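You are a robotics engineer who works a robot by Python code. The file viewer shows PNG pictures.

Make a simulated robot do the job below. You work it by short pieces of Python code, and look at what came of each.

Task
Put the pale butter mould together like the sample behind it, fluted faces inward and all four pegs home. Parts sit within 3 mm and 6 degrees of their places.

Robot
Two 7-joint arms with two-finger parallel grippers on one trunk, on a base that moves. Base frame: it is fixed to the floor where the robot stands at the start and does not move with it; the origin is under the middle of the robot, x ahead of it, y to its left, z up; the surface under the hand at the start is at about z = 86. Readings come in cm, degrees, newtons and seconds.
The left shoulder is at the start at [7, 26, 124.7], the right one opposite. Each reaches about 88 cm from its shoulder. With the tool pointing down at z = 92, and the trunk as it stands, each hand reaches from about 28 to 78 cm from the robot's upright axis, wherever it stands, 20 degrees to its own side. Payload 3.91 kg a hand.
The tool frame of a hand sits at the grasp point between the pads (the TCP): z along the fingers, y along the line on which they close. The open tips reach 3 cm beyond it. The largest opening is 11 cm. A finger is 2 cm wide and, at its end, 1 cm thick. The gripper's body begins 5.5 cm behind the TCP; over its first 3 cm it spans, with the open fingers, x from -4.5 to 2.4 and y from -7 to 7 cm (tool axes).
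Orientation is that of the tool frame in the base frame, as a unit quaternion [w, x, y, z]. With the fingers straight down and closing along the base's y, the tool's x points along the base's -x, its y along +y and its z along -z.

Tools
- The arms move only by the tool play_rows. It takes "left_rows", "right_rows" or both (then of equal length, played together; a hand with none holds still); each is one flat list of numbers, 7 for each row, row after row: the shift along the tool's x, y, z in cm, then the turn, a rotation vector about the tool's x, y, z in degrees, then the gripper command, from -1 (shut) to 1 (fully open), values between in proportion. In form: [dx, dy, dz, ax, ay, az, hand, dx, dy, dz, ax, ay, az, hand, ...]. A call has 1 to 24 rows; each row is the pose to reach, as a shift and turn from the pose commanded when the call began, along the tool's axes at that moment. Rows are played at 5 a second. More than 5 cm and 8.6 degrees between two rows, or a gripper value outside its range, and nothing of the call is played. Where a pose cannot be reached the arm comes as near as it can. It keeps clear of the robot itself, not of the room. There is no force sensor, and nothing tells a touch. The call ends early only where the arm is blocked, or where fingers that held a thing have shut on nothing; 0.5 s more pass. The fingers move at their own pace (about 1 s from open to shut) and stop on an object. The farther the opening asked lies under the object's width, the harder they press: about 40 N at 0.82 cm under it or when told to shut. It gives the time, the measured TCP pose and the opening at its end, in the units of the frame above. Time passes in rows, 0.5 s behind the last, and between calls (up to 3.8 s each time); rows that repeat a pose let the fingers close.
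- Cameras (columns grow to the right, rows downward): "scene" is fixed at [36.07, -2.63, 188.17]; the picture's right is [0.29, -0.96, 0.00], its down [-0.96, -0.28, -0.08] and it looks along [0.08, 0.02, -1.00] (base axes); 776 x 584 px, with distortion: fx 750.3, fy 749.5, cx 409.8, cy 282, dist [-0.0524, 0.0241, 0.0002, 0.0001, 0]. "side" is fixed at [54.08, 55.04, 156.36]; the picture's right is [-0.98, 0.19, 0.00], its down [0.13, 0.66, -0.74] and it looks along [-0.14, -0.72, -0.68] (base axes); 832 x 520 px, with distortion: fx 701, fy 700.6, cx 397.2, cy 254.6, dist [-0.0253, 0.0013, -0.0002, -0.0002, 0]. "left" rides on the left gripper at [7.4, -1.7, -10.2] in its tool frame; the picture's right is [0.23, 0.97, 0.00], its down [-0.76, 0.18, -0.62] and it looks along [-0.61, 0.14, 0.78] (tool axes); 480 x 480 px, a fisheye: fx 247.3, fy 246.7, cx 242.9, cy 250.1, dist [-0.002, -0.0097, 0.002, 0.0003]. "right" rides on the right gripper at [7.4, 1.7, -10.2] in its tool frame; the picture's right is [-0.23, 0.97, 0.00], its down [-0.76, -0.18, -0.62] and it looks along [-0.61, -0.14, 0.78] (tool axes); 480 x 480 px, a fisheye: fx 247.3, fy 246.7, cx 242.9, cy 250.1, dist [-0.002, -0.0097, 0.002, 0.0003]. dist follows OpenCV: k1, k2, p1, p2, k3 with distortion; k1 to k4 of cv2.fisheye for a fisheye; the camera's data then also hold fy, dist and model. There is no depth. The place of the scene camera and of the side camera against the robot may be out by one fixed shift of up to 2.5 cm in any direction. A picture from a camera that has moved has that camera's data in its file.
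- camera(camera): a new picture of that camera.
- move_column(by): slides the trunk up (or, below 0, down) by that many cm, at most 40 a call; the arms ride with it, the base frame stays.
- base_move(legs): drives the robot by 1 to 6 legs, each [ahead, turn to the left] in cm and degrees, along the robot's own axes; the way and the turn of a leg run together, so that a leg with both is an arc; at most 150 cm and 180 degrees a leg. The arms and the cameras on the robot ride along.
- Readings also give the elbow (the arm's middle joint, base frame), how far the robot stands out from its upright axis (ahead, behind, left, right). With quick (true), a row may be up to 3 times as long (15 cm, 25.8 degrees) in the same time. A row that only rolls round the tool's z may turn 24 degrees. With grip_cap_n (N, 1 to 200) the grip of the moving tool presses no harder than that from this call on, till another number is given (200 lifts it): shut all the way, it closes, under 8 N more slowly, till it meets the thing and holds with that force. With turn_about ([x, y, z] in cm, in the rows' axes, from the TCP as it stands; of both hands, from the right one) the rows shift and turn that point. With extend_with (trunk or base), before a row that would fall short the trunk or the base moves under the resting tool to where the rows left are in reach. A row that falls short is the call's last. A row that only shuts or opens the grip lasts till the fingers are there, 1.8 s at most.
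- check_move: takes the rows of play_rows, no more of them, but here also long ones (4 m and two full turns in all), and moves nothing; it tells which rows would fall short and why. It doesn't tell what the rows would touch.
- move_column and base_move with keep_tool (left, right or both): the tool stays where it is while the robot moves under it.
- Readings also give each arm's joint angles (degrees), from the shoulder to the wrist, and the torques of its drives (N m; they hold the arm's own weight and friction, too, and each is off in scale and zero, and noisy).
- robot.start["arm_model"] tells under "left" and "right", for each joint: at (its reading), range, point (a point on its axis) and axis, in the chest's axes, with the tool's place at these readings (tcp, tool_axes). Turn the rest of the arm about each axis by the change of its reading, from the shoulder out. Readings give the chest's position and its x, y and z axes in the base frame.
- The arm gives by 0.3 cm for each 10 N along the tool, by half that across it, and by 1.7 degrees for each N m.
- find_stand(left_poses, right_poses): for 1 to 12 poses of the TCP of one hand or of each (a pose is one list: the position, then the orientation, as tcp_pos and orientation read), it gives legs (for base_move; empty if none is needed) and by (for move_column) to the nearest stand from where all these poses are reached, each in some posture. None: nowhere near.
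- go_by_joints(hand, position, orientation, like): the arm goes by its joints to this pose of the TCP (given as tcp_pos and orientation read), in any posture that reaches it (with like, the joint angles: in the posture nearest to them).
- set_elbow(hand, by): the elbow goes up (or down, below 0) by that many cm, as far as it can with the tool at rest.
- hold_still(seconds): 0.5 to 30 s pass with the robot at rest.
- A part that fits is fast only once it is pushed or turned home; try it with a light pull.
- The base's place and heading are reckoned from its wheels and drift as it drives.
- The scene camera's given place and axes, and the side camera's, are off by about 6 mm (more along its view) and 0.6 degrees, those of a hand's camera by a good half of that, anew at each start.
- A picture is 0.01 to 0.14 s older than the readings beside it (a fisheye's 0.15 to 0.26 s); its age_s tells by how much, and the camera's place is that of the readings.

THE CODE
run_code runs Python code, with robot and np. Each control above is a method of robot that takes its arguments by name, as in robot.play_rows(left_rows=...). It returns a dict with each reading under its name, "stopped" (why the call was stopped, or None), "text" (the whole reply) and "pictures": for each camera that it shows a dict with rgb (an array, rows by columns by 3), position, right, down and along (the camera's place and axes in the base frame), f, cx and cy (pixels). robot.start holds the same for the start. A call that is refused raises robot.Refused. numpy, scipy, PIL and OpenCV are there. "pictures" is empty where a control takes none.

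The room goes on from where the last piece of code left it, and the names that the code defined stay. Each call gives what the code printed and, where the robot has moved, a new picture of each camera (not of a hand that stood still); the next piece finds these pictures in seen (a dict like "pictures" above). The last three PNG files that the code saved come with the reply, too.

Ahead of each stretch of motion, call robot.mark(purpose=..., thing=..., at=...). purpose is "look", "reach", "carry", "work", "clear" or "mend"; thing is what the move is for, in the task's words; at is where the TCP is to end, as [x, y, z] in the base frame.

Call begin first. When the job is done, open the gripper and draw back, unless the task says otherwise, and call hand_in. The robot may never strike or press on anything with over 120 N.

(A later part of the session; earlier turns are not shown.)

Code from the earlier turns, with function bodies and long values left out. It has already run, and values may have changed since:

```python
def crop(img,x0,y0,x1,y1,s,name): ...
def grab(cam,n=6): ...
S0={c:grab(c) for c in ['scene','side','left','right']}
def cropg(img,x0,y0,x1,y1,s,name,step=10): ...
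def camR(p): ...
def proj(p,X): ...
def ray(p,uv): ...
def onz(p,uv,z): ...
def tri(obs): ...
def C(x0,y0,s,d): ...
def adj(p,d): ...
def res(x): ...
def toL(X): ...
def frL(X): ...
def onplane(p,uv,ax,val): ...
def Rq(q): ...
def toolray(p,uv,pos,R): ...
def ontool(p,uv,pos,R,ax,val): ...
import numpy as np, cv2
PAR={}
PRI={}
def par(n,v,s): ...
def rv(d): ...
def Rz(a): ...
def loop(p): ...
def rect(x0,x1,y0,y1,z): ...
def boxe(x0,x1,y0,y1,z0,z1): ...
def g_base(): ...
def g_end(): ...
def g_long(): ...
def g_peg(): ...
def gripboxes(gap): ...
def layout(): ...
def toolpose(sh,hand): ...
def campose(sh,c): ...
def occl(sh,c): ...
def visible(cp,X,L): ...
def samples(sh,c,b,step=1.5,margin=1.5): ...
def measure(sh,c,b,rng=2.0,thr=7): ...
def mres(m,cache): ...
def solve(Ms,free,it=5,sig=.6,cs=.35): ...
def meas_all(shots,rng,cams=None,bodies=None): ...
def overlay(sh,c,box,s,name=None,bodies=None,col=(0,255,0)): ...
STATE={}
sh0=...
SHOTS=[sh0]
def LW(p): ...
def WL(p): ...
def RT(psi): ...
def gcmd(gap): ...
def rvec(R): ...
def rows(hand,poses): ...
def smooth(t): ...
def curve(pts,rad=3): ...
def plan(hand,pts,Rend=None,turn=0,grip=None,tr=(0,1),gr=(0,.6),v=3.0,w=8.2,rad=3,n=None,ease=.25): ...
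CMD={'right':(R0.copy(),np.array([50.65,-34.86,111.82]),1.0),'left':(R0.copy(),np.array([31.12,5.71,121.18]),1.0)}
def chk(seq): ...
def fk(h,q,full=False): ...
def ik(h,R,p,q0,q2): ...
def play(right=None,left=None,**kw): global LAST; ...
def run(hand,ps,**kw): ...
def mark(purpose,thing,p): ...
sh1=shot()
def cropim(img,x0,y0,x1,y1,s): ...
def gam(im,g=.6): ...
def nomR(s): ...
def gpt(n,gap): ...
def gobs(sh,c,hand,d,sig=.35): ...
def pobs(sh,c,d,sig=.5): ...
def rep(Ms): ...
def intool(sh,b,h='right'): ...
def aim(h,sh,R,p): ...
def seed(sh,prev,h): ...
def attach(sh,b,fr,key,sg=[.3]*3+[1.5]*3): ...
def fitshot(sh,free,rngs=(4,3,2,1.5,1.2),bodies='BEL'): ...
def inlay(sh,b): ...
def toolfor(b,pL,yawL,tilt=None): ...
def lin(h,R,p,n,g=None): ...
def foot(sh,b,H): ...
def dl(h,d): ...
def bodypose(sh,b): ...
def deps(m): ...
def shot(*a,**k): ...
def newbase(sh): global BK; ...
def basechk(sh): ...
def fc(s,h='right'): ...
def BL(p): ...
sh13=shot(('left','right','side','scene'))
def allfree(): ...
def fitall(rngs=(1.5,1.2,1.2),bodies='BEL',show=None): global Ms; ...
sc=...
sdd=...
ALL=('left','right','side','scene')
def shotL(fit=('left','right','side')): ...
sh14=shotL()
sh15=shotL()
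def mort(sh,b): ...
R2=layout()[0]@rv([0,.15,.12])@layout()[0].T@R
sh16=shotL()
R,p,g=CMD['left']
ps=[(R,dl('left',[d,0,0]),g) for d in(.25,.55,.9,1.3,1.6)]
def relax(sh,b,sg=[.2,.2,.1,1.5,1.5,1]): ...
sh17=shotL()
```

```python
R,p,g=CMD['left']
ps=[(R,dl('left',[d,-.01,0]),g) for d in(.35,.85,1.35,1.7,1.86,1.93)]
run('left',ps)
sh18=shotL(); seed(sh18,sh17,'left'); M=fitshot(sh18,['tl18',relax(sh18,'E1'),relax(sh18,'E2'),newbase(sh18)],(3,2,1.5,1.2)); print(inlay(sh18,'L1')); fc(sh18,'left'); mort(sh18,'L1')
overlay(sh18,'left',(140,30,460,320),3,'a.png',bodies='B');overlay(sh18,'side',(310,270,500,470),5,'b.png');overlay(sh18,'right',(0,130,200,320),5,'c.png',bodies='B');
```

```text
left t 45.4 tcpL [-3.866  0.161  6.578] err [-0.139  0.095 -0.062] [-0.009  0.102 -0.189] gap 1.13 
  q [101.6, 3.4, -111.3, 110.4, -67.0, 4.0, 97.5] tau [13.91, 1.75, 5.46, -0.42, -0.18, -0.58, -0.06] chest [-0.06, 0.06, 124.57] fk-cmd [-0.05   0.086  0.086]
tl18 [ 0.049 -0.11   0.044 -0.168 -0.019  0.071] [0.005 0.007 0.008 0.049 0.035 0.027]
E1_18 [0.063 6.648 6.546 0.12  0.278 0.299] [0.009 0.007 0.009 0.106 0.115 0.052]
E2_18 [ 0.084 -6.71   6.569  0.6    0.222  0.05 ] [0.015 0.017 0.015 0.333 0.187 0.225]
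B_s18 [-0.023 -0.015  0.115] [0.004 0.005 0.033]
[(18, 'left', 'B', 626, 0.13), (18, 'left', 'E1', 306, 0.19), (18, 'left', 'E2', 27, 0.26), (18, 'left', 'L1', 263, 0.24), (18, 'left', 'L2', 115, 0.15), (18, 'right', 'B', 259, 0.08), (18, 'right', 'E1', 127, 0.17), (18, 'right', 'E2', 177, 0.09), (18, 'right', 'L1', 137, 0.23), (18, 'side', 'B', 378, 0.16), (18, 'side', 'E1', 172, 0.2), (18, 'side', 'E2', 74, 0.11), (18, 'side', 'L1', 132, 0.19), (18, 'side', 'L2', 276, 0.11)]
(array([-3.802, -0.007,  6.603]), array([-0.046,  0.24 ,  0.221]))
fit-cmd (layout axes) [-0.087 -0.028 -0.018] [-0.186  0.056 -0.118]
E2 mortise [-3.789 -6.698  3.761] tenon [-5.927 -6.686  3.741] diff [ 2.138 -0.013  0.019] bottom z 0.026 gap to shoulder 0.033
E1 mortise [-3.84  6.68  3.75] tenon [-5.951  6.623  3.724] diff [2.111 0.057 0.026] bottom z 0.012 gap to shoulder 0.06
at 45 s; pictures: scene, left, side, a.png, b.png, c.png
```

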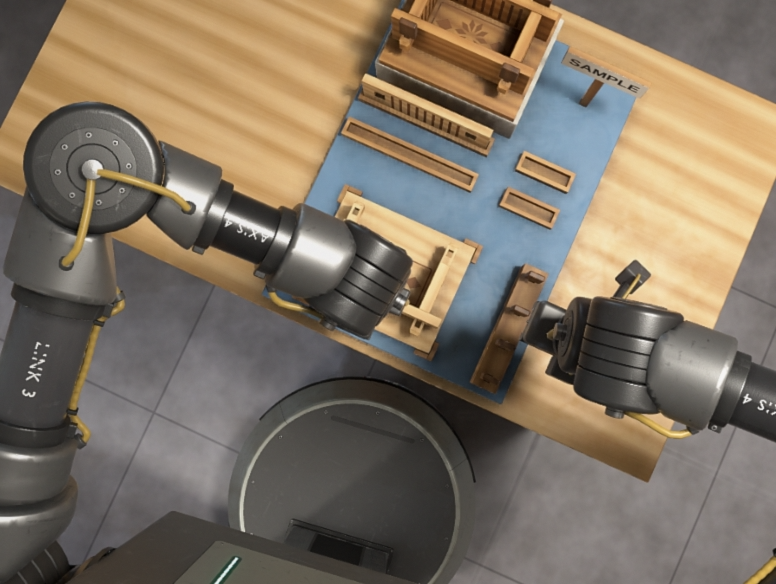

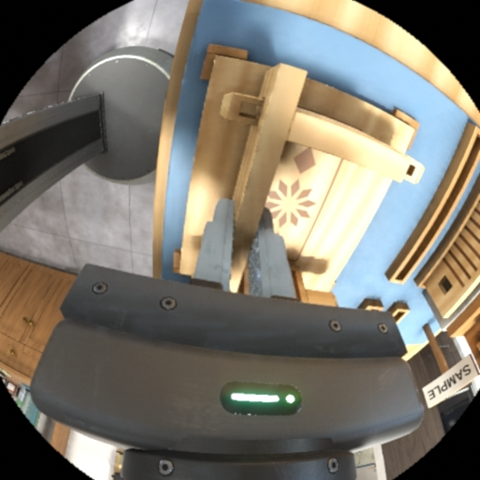

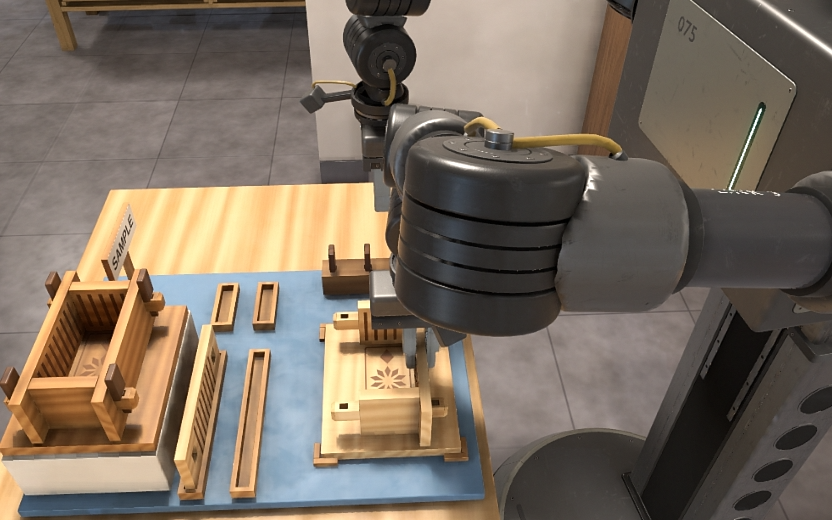

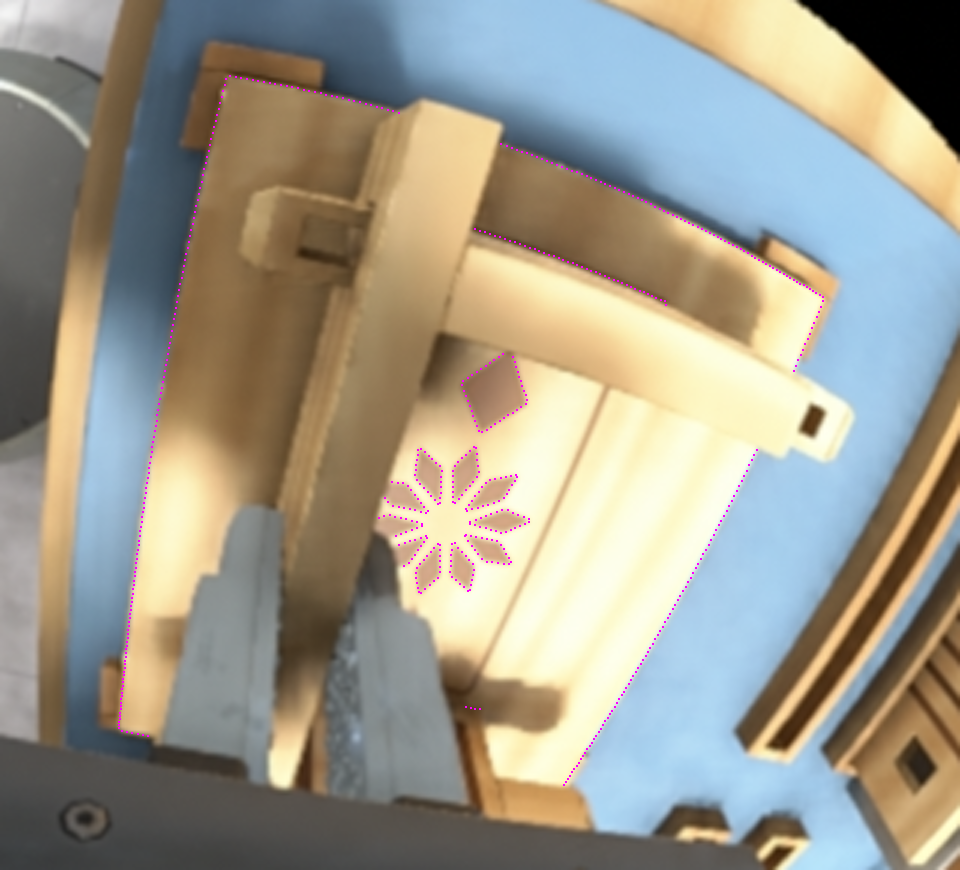

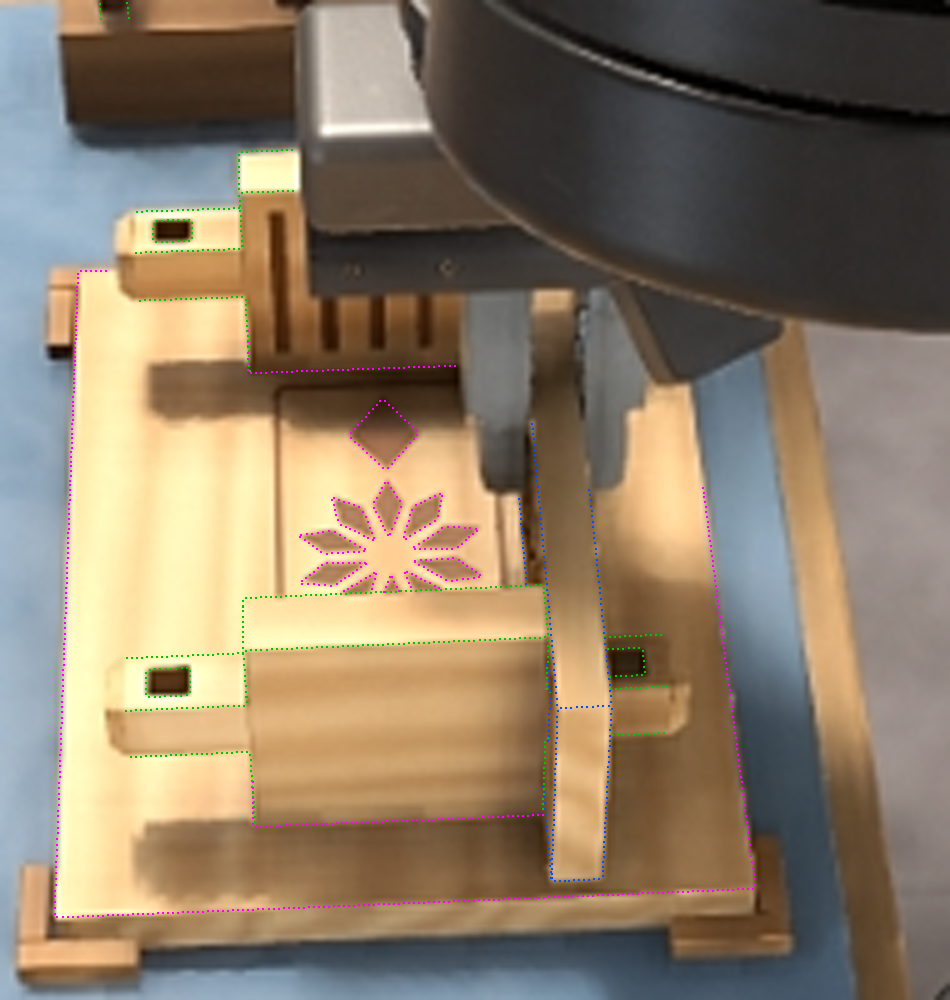

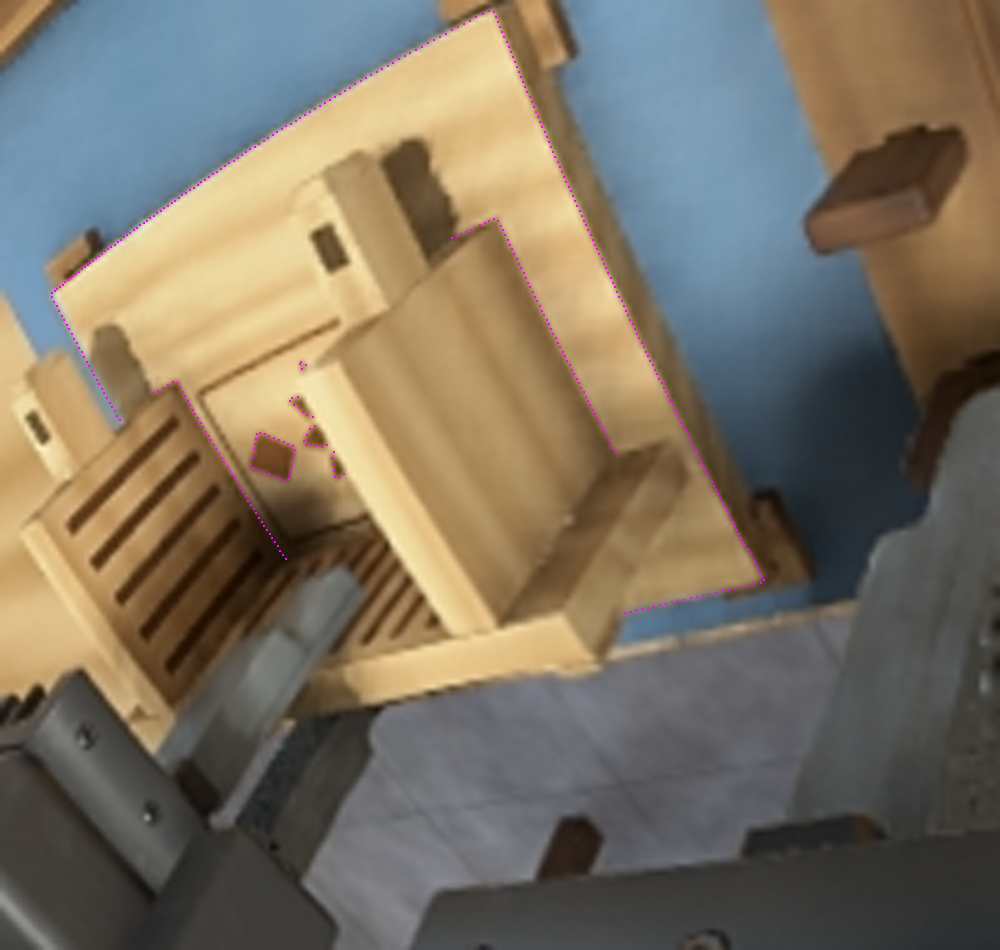

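```python
def ok(h,ps):
    t=robot.check_move(**{h+'_rows':rows(h,ps)})['text']; print(len(ps),t); assert t.startswith('every'),t
R,p,g=CMD['left']; c=WL(p); l2=PAR['L2_0'][:3].copy(); RLm=layout()[0]
TILT=RLm@rv([0,-3,0])@RLm.T; Rg=TILT@RT(269.95); gp=LW(l2+[.08,0,-1.1]); up=TILT@[0,0,1.]
pg=gp+up*1.9; ph=gp+up*5.5
CMD0=CMD['left']; CMD['left']=(R,p,gcmd(3.4))
ps=plan('left',[LW([c[0],c[1],12.5]),ph+up*2.5,ph+up*.2],Rend=Rg,tr=(.25,.9),rad=2.5)+[(Rg,ph,gcmd(3.4))]
ok('left',ps+[(Rg,pg,0)]); CMD['left']=CMD0
mark('clear','near long side',p+[0,0,4]); run('left',[(R,p,gcmd(3.4))])
mark('reach','second long side of the butter mould',pg); run('left',ps)
sh19=shotL(ALL); attach(sh18,'L1','L','L1_a'); sh19['state']['L1']=STATE['L1']; sh18['state']['L1']=sh17['state']['L1']; sh19['skip']=[('scene','L2')]
M=fitshot(sh19,['tl19','L1_a',relax(sh19,'E1'),relax(sh19,'E2'),newbase(sh19)]); print(intool(sh19,'L2','left')); fc(sh19,'left'); mort(sh19,'L1')
overlay(sh19,'left',(0,0,480,360),3,'a.png');
```

```text
15 every row is in reach
left t 46.2 tcpL [-3.687  0.116  6.628] err [ 0.031  0.025 -0.012] [-0.009  0.102 -0.189] gap 3.44 
  q [101.5, 3.4, -111.3, 110.2, -67.0, 4.0, 97.3] tau [14.05, 1.04, 5.93, -0.01, -0.14, -0.23, -0.1] chest [-0.05, 0.06, 124.58] fk-cmd [0.014 0.06  0.034]
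left t 49.4 tcpL [21.325  3.921 10.038] err [ 0.078 -0.085  0.151] [ 0.132 -0.016  0.134] gap 3.45 
  q [98.4, -16.5, -138.6, 32.0, -62.3, 44.2, 49.3] tau [17.12, 1.27, 1.82, -3.02, 0.02, -0.21, -0.16] chest [-0.03, -0.11, 124.8] fk-cmd [ 0.001 -0.084  0.142]
tl19 [-0.1    0.154 -0.117 -0.04  -0.098 -0.013] [0.011 0.012 0.028 0.066 0.08  0.022]
L1_a [-3.797  0.008  6.571  0.034  0.026  0.147] [0.004 0.016 0.015 0.123 0.161 0.041]
E1_19 [0.054 6.639 6.527 0.214 0.083 0.165] [0.012 0.007 0.008 0.202 0.128 0.093]
E2_19 [ 0.082 -6.706  6.531  0.321  0.112  0.045] [0.01  0.006 0.006 0.192 0.1   0.085]
B_s19 [-0.026 -0.022  0.151] [0.003 0.004 0.033]
[(19, 'left', 'B', 299, 0.18), (19, 'left', 'E1', 93, 0.19), (19, 'left', 'E2', 122, 0.16), (19, 'left', 'L1', 21, 0.22), (19, 'left', 'L2', 351, 0.16), (19, 'right', 'B', 261, 0.21), (19, 'right', 'E1', 130, 0.13), (19, 'right', 'E2', 176, 0.14), (19, 'right', 'L1', 180, 0.21), (19, 'side', 'B', 417, 0.12), (19, 'side', 'E1', 169, 0.21), (19, 'side', 'E2', 169, 0.15), (19, 'side', 'L1', 226, 0.17), (19, 'side', 'L2', 158, 0.13), (19, 'scene', 'B', 524, 0.11), (19, 'scene', 'E1', 123, 0.13), (19, 'scene', 'E2', 136, 0.18), (19, 'scene', 'L1', 198, 0.18)]
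(array([[-0.002,  1.   ,  0.002],
       [ 0.999,  0.002,  0.054],
       [ 0.054,  0.002, -0.999]]), array([-0.074, -0.   ,  4.433]))
fit-cmd (layout axes) [-0.032  0.065  0.035] [ 0.108 -0.099  0.121]
E2 mortise [-3.781 -6.68   3.719] tenon [-5.924 -6.694  3.693] diff [2.143 0.015 0.027] bottom z -0.019 gap to shoulder 0.028
E1 mortise [-3.815  6.699  3.727] tenon [-5.95   6.632  3.685] diff [2.135 0.066 0.042] bottom z -0.008 gap to shoulder 0.036
at 49 s; pictures: scene, left, side, a.png
```

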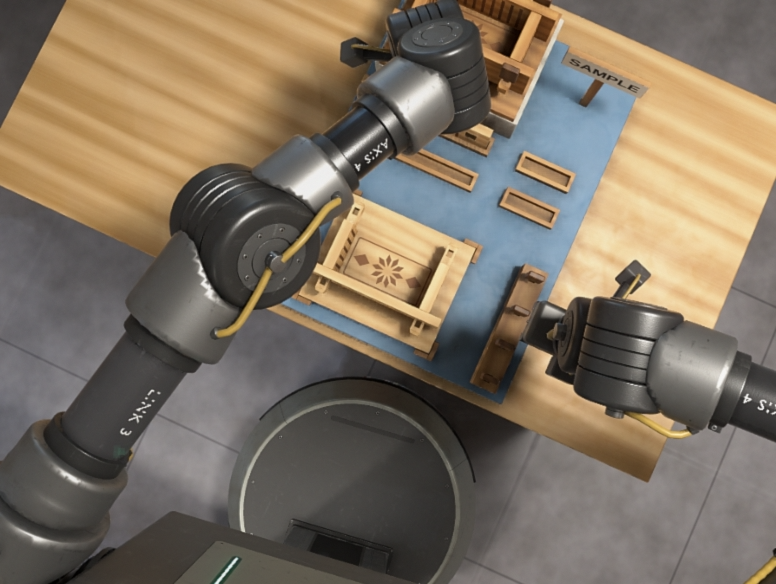

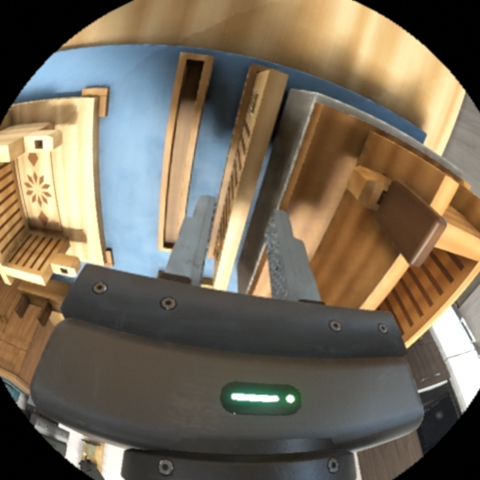

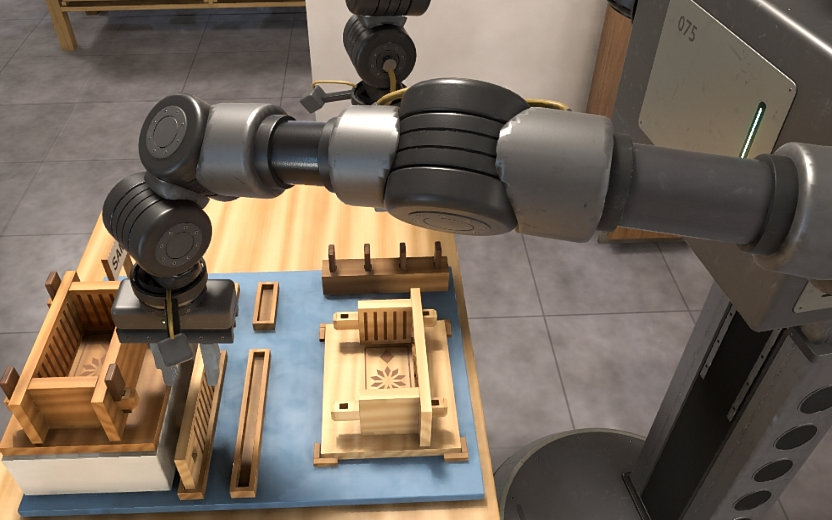

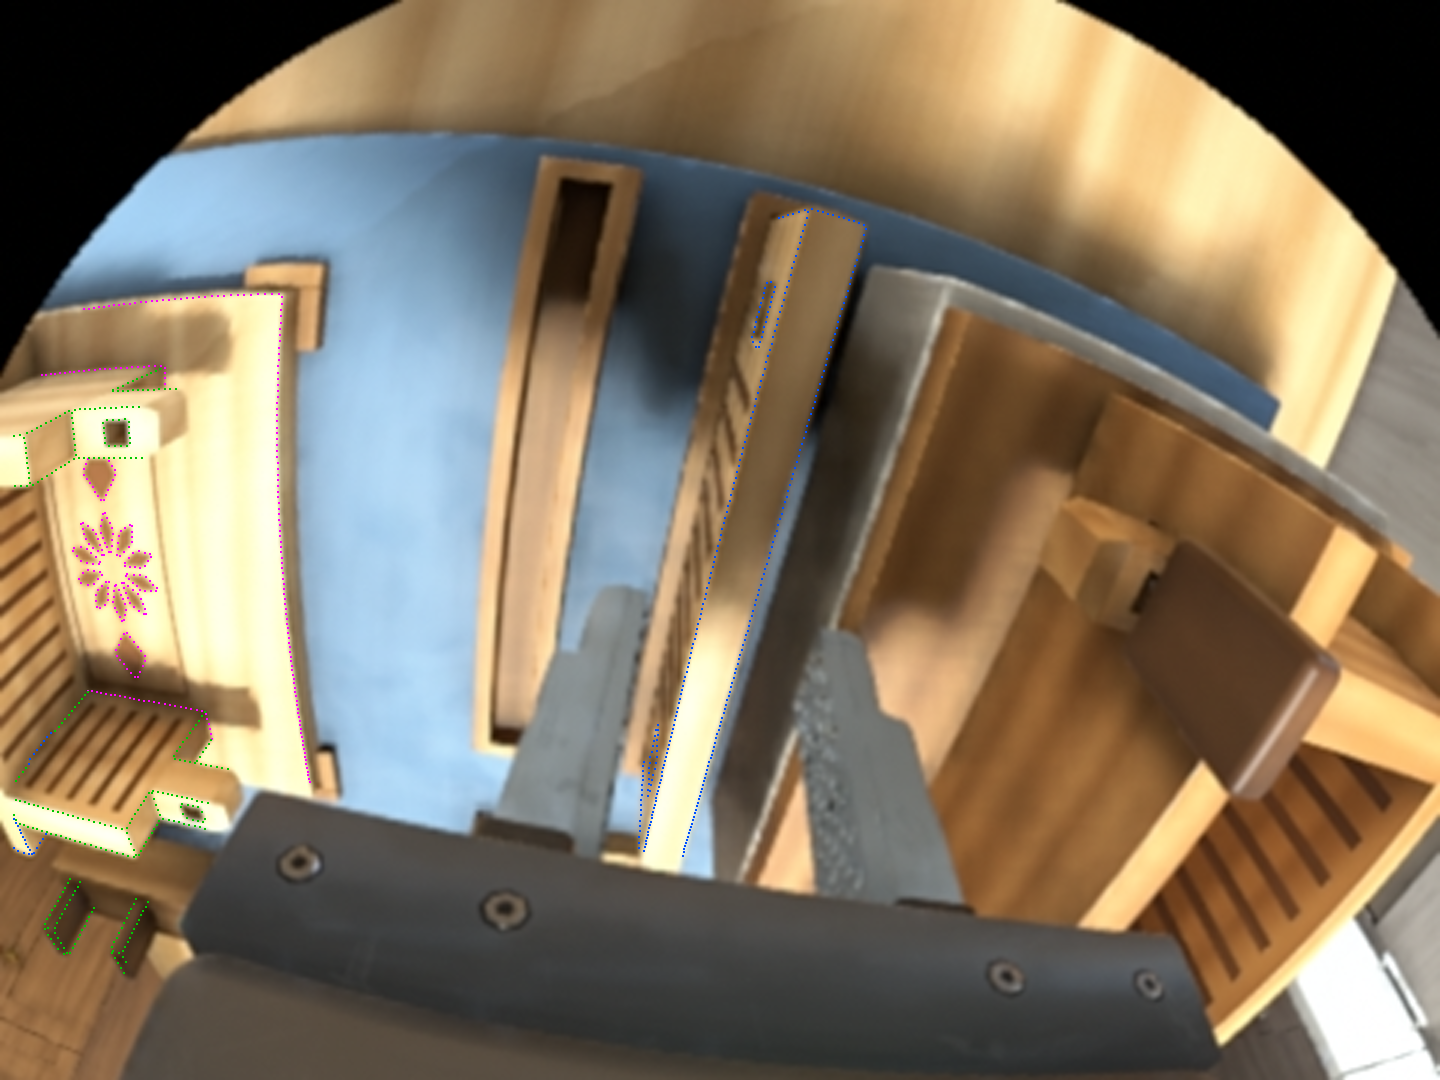

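```python
q=campose(sh1,'right'); A,o=toolpose(sh1,'right')
d=C(255,180,10,dict(step=(495,320),stepin=(405,322),tipout=(335,125),low=(590,600)))
for k in d: print(k,ontool(q,d[k],o,A,0,1.0)-[0,4.19/2,0],ontool(q,d[k],o,A,0,1.1)-[0,4.19/2,0])
q=campose(sh1,'side'); d=C(175,150,9,dict(step=(417,853),up=(362,618),tipout=(470,965)))
for k in d: print(k,ontool(q,d[k],o,A,0,-1.0)+[0,4.19/2,0])
cropg(gam(sh19['pics']['side']['rgb'],.8),100,290,240,420,8,'b.png')
cropg(gam(sh19['pics']['left']['rgb'],.8),230,80,350,310,5,'a.png')
q=campose(sh19,'left'); q2=campose(sh14,'left');q3=campose(sh13,'left')
print(WL(tri([(q,np.array([966,312])/3-.5),(campose(sh0,'side'),sdd['sbNL']),(campose(sh0,'scene'),sc['sbNL'])])[0]))
print(WL(tri([(q3,np.array([415,61])/3-.5),(campose(sh0,'side'),sdd['sbNR']),(campose(sh0,'scene'),sc['sbNR'])])[0]))
A,o=toolpose(sh19,'left'); print('tip outer',WL(o+A@[0,1.72+1,3]))
for s in(sh0,sh19): print(np.abs(s['pics']['side']['rgb'][430:470,20:150].astype(float)-S0['side']['rgb'][430:470,20:150]).mean())
```

```text
step [1.    1.51  0.135] [ 1.1    1.486 -0.026]
stepin [1.    1.07  0.269] [1.1   1.052 0.106]
tipout [1.    1.075 2.586] [1.1   1.057 2.388]
low [ 1.     1.444 -2.213] [ 1.1    1.42  -2.338]
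step [-1.    -1.402  0.097]
up [-1.    -1.406 -4.061]
tipout [-1.    -1.033  2.195]
[23.928 12.045  7.012]
[23.936 -6.99   7.037]
tip outer [24.082  4.068  7.073]
0.0
4.475897435897436
at 49 s; pictures: b.png, a.png
```

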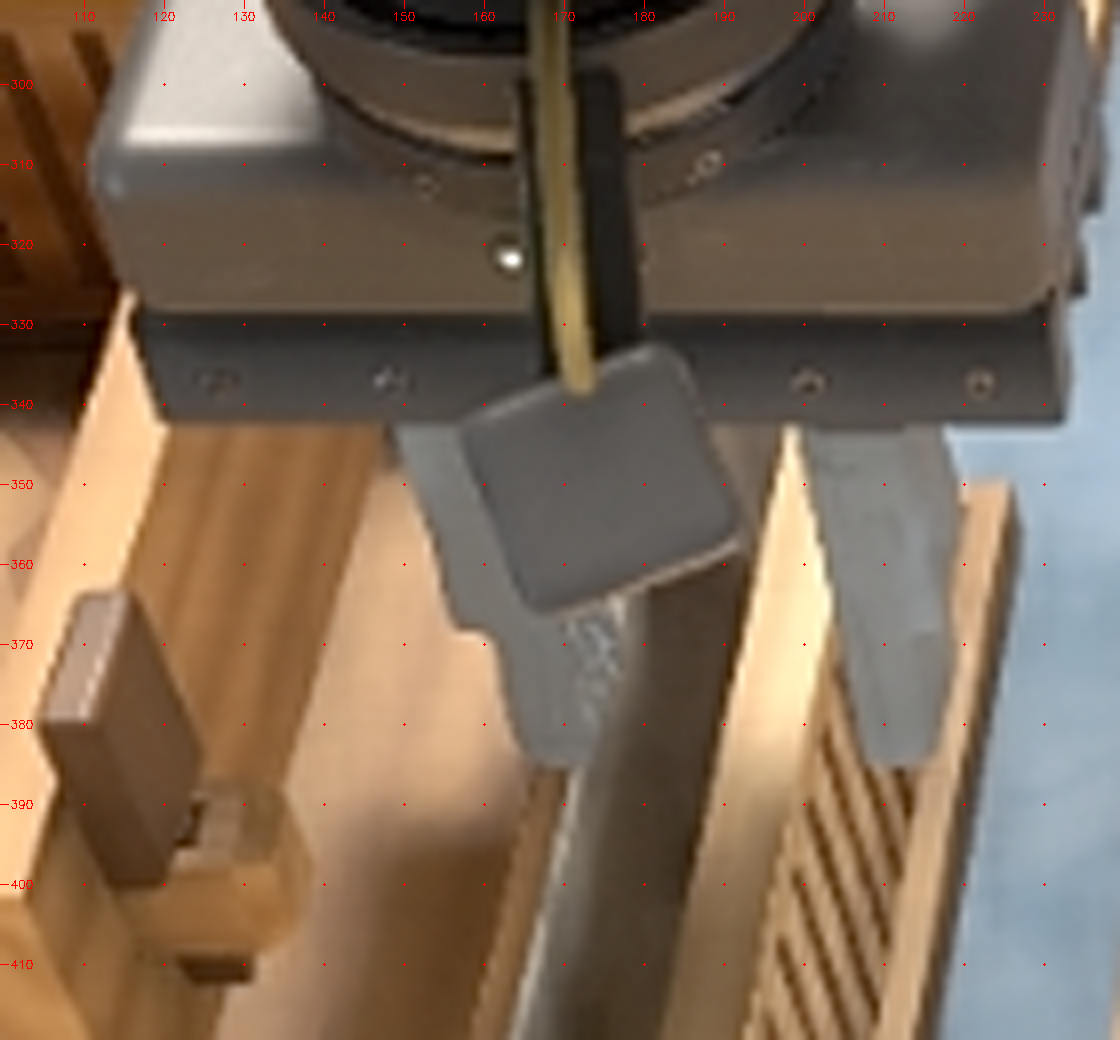

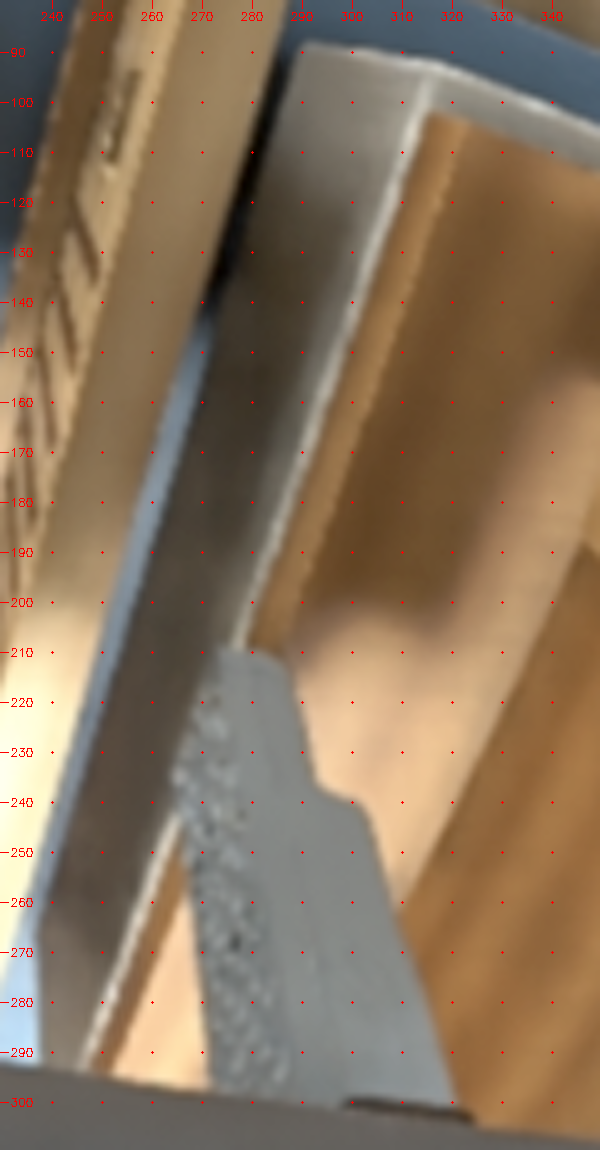

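```python
g=gcmd(1.8); sft=layout()[0]@np.array([-.02,-.04,0])
ps=[(Rg,ph,g)]+[(Rg,gp+sft+up*d,g) for d in(5.0,4.2,3.3,2.5,2.05,1.95)]+[(Rg,gp+sft+up*1.95,-1.)]
run('left',ps)
sh20=shotL(); attach(sh20,'L2','left','L2_g',[.3]*3+[.15,.4,.15]); PAR['L2_g'][1]=0; PAR['L2_g'][3:]=PAR['L1_g'][3:]; PRI['L2_g'][0][:]=PAR['L2_g']
M=fitshot(sh20,['tl20','L2_g']); print(inlay(sh20,'L2')); fc(sh20,'left')
overlay(sh20,'left',(0,0,480,360),3,'a.png');
```

```text
left t 52.9 tcpL [21.28   3.955  6.568] err [-0.12   0.019  0.227] [0.144 0.146 0.134] gap 1.13 
  q [94.1, -17.5, -141.3, 28.8, -59.4, 44.4, 50.2] tau [18.28, 1.66, 1.2, -3.76, 0.08, -0.59, -0.21] chest [-0.07, -0.06, 124.8] fk-cmd [-0.103 -0.047  0.133]
tl20 [-0.043 -0.015 -0.128 -0.084  0.047  0.136] [0.009 0.019 0.027 0.058 0.079 0.05 ]
L2_g [ 0.126 -0.001  0.84   0.278 -0.18   0.174] [0.009 0.008 0.041 0.102 0.231 0.058]
[(20, 'left', 'B', 263, 0.1), (20, 'left', 'E1', 53, 0.1), (20, 'left', 'E2', 119, 0.2), (20, 'left', 'L2', 238, 0.18), (20, 'right', 'B', 263, 0.21), (20, 'right', 'E1', 128, 0.24), (20, 'right', 'E2', 179, 0.41), (20, 'right', 'L1', 174, 0.31), (20, 'side', 'B', 422, 0.12), (20, 'side', 'E1', 168, 0.21), (20, 'side', 'E2', 169, 0.16), (20, 'side', 'L1', 237, 0.17), (20, 'side', 'L2', 118, 0.12)]
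(array([21.279,  4.061,  5.602]), array([-0.137, -2.522,  0.04 ]))
fit-cmd (layout axes) [-0.162 -0.019  0.099] [0.031 0.2   0.269]
at 53 s; pictures: scene, left, side, a.png
```

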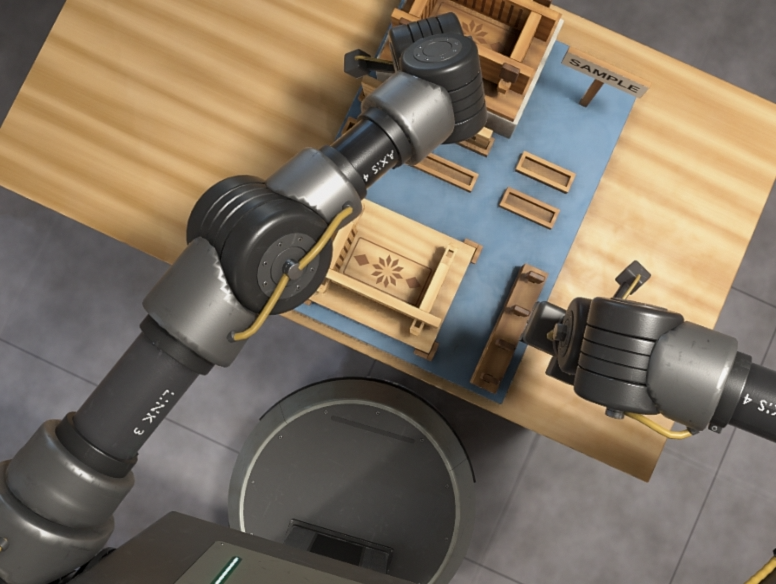

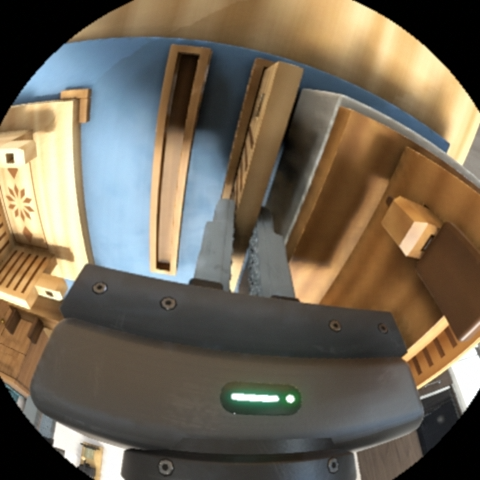

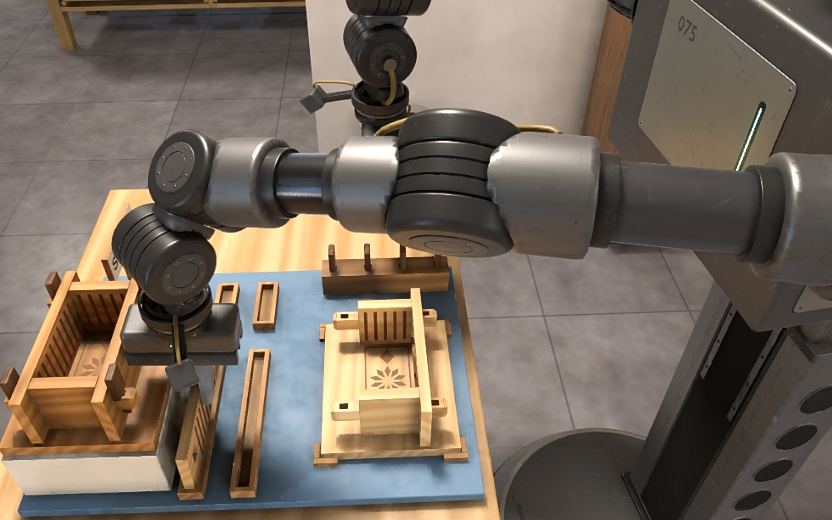

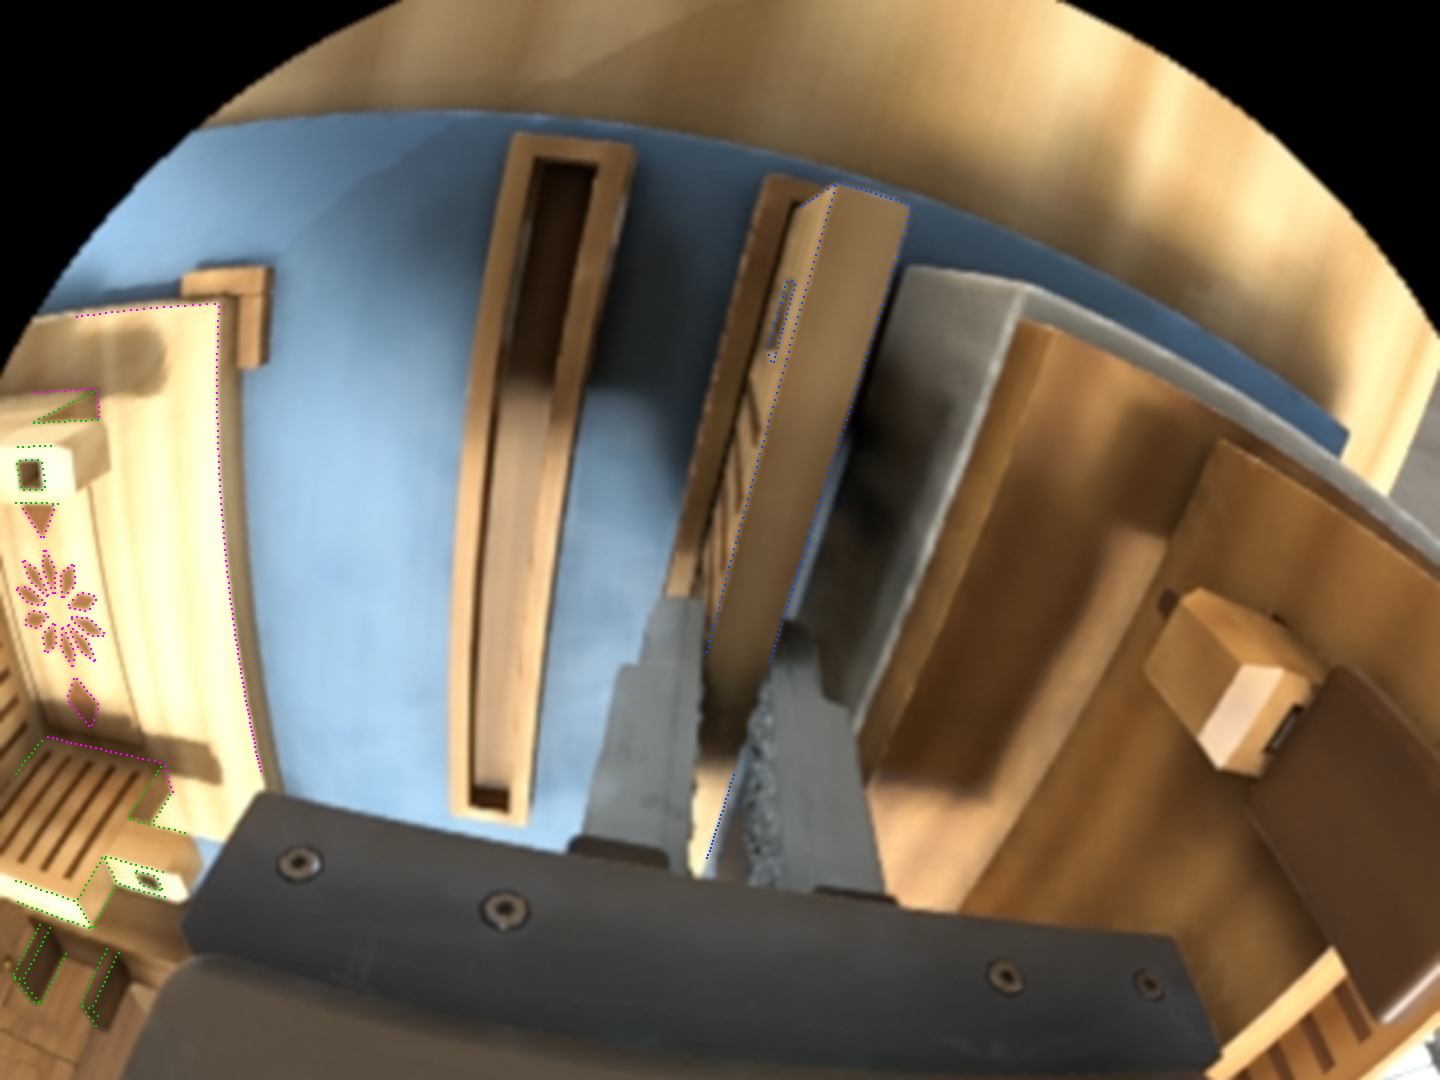

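```python
def shotL(fit=('left','right','side')):
    prev=SHOTS[-1]; sh=shot(ALL,fit); sh['right']=prev['right']; PAR[sh['right_k']][:]=PAR[prev['right_k']]; return sh
PAR['L2_g'][3]=.18
Ea,Eb=PAR[STATE['E1'][1]],PAR[STATE['E2'][1]]; mid=(Ea[:3]+Eb[:3])/2
Rt,pt=toolfor('L2',[7.85,mid[1]+.05,6.9],.15); t=WL(pt)
R,p,g=CMD['left']
ps=plan('left',[p+up*3.2,LW([t[0]+2,t[1],t[2]+1.3]),LW([t[0]+.2,t[1],t[2]+.1])],Rend=Rt,tr=(.25,.9),rad=1.6,v=2.4)+[(Rt,pt,g)]
print([np.round(WL(x[1]),1) for x in ps]); ok('left',ps)
mark('carry','second long side, to the far tenons of the ends',pt); run('left',ps)
sh21=shotL(); M=fitshot(sh21,['tl21','tr21','L2_g']); print(inlay(sh21,'L2')); fc(sh21,'left'); mort(sh21,'L2')
overlay(sh21,'left',(0,0,400,320),3,'a.png');overlay(sh21,'side',(280,270,470,470),5,'b.png');overlay(sh21,'right',(0,110,200,300),5,'c.png');
```

```text
[array([21.4,  4. ,  6.9]), array([21.2,  3.9,  8.7]), array([19.2,  3.2,  9.4]), array([16.9,  2.4,  9.3]), array([14.7,  1.6,  9.2]), array([12.4,  0.8,  9.2]), array([10.1,  0.1,  8.9]), array([ 8.5, -0.1,  8.2]), array([ 8. , -0.1,  7.8]), array([ 7.8, -0.1,  7.7])]
10 every row is in reach
left t 55.6 tcpL [ 7.78  -0.201  7.718] err [-0.081 -0.078 -0.021] [-0.089 -0.044 -0.319] gap 1.13 
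  q [100.7, -1.2, -112.3, 80.9, -69.4, 13.7, 74.2] tau [16.04, 1.73, 5.95, -1.12, -0.18, -0.1, -0.18] chest [0.03, 0.08, 124.5] fk-cmd [-0.115 -0.068  0.256]
tl21 [-0.014 -0.128  0.111  0.206 -0.33   0.007] [0.007 0.005 0.009 0.031 0.061 0.027]
tr21 [-0.005 -0.028  0.031 -0.013 -0.002 -0.078] [0.026 0.015 0.025 0.051 0.079 0.054]
L2_g [ 0.13   0.007  0.91   0.267 -0.129  0.041] [0.01  0.006 0.025 0.064 0.138 0.036]
[(21, 'left', 'B', 422, 0.15), (21, 'left', 'E1', 329, 0.28), (21, 'left', 'E2', 59, 0.28), (21, 'left', 'L1', 304, 0.14), (21, 'left', 'L2', 300, 0.17), (21, 'right', 'B', 180, 0.12), (21, 'right', 'E1', 109, 0.12), (21, 'right', 'E2', 172, 0.09), (21, 'right', 'L1', 182, 0.2), (21, 'right', 'L2', 117, 0.09), (21, 'side', 'B', 337, 0.13), (21, 'side', 'E1', 179, 0.19), (21, 'side', 'E2', 109, 0.16), (21, 'side', 'L1', 232, 0.19), (21, 'side', 'L2', 168, 0.28)]
(array([ 7.801, -0.194,  6.92 ]), array([ 0.222, -0.266, -0.03 ]))
fit-cmd (layout axes) [-0.064 -0.218  0.09 ] [ 0.171 -0.353 -0.313]
E1 mortise [7.817 6.506 4.099] tenon [6.05  6.667 3.668] diff [ 1.768 -0.161  0.431] bottom z 0.372 gap to shoulder 3.938
E2 mortise [ 7.811 -6.872  4.047] tenon [ 6.076 -6.685  3.669] diff [ 1.734 -0.187  0.378] bottom z 0.301 gap to shoulder 3.905
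at 56 s; pictures: scene, left, side, a.png, b.png, c.png
```

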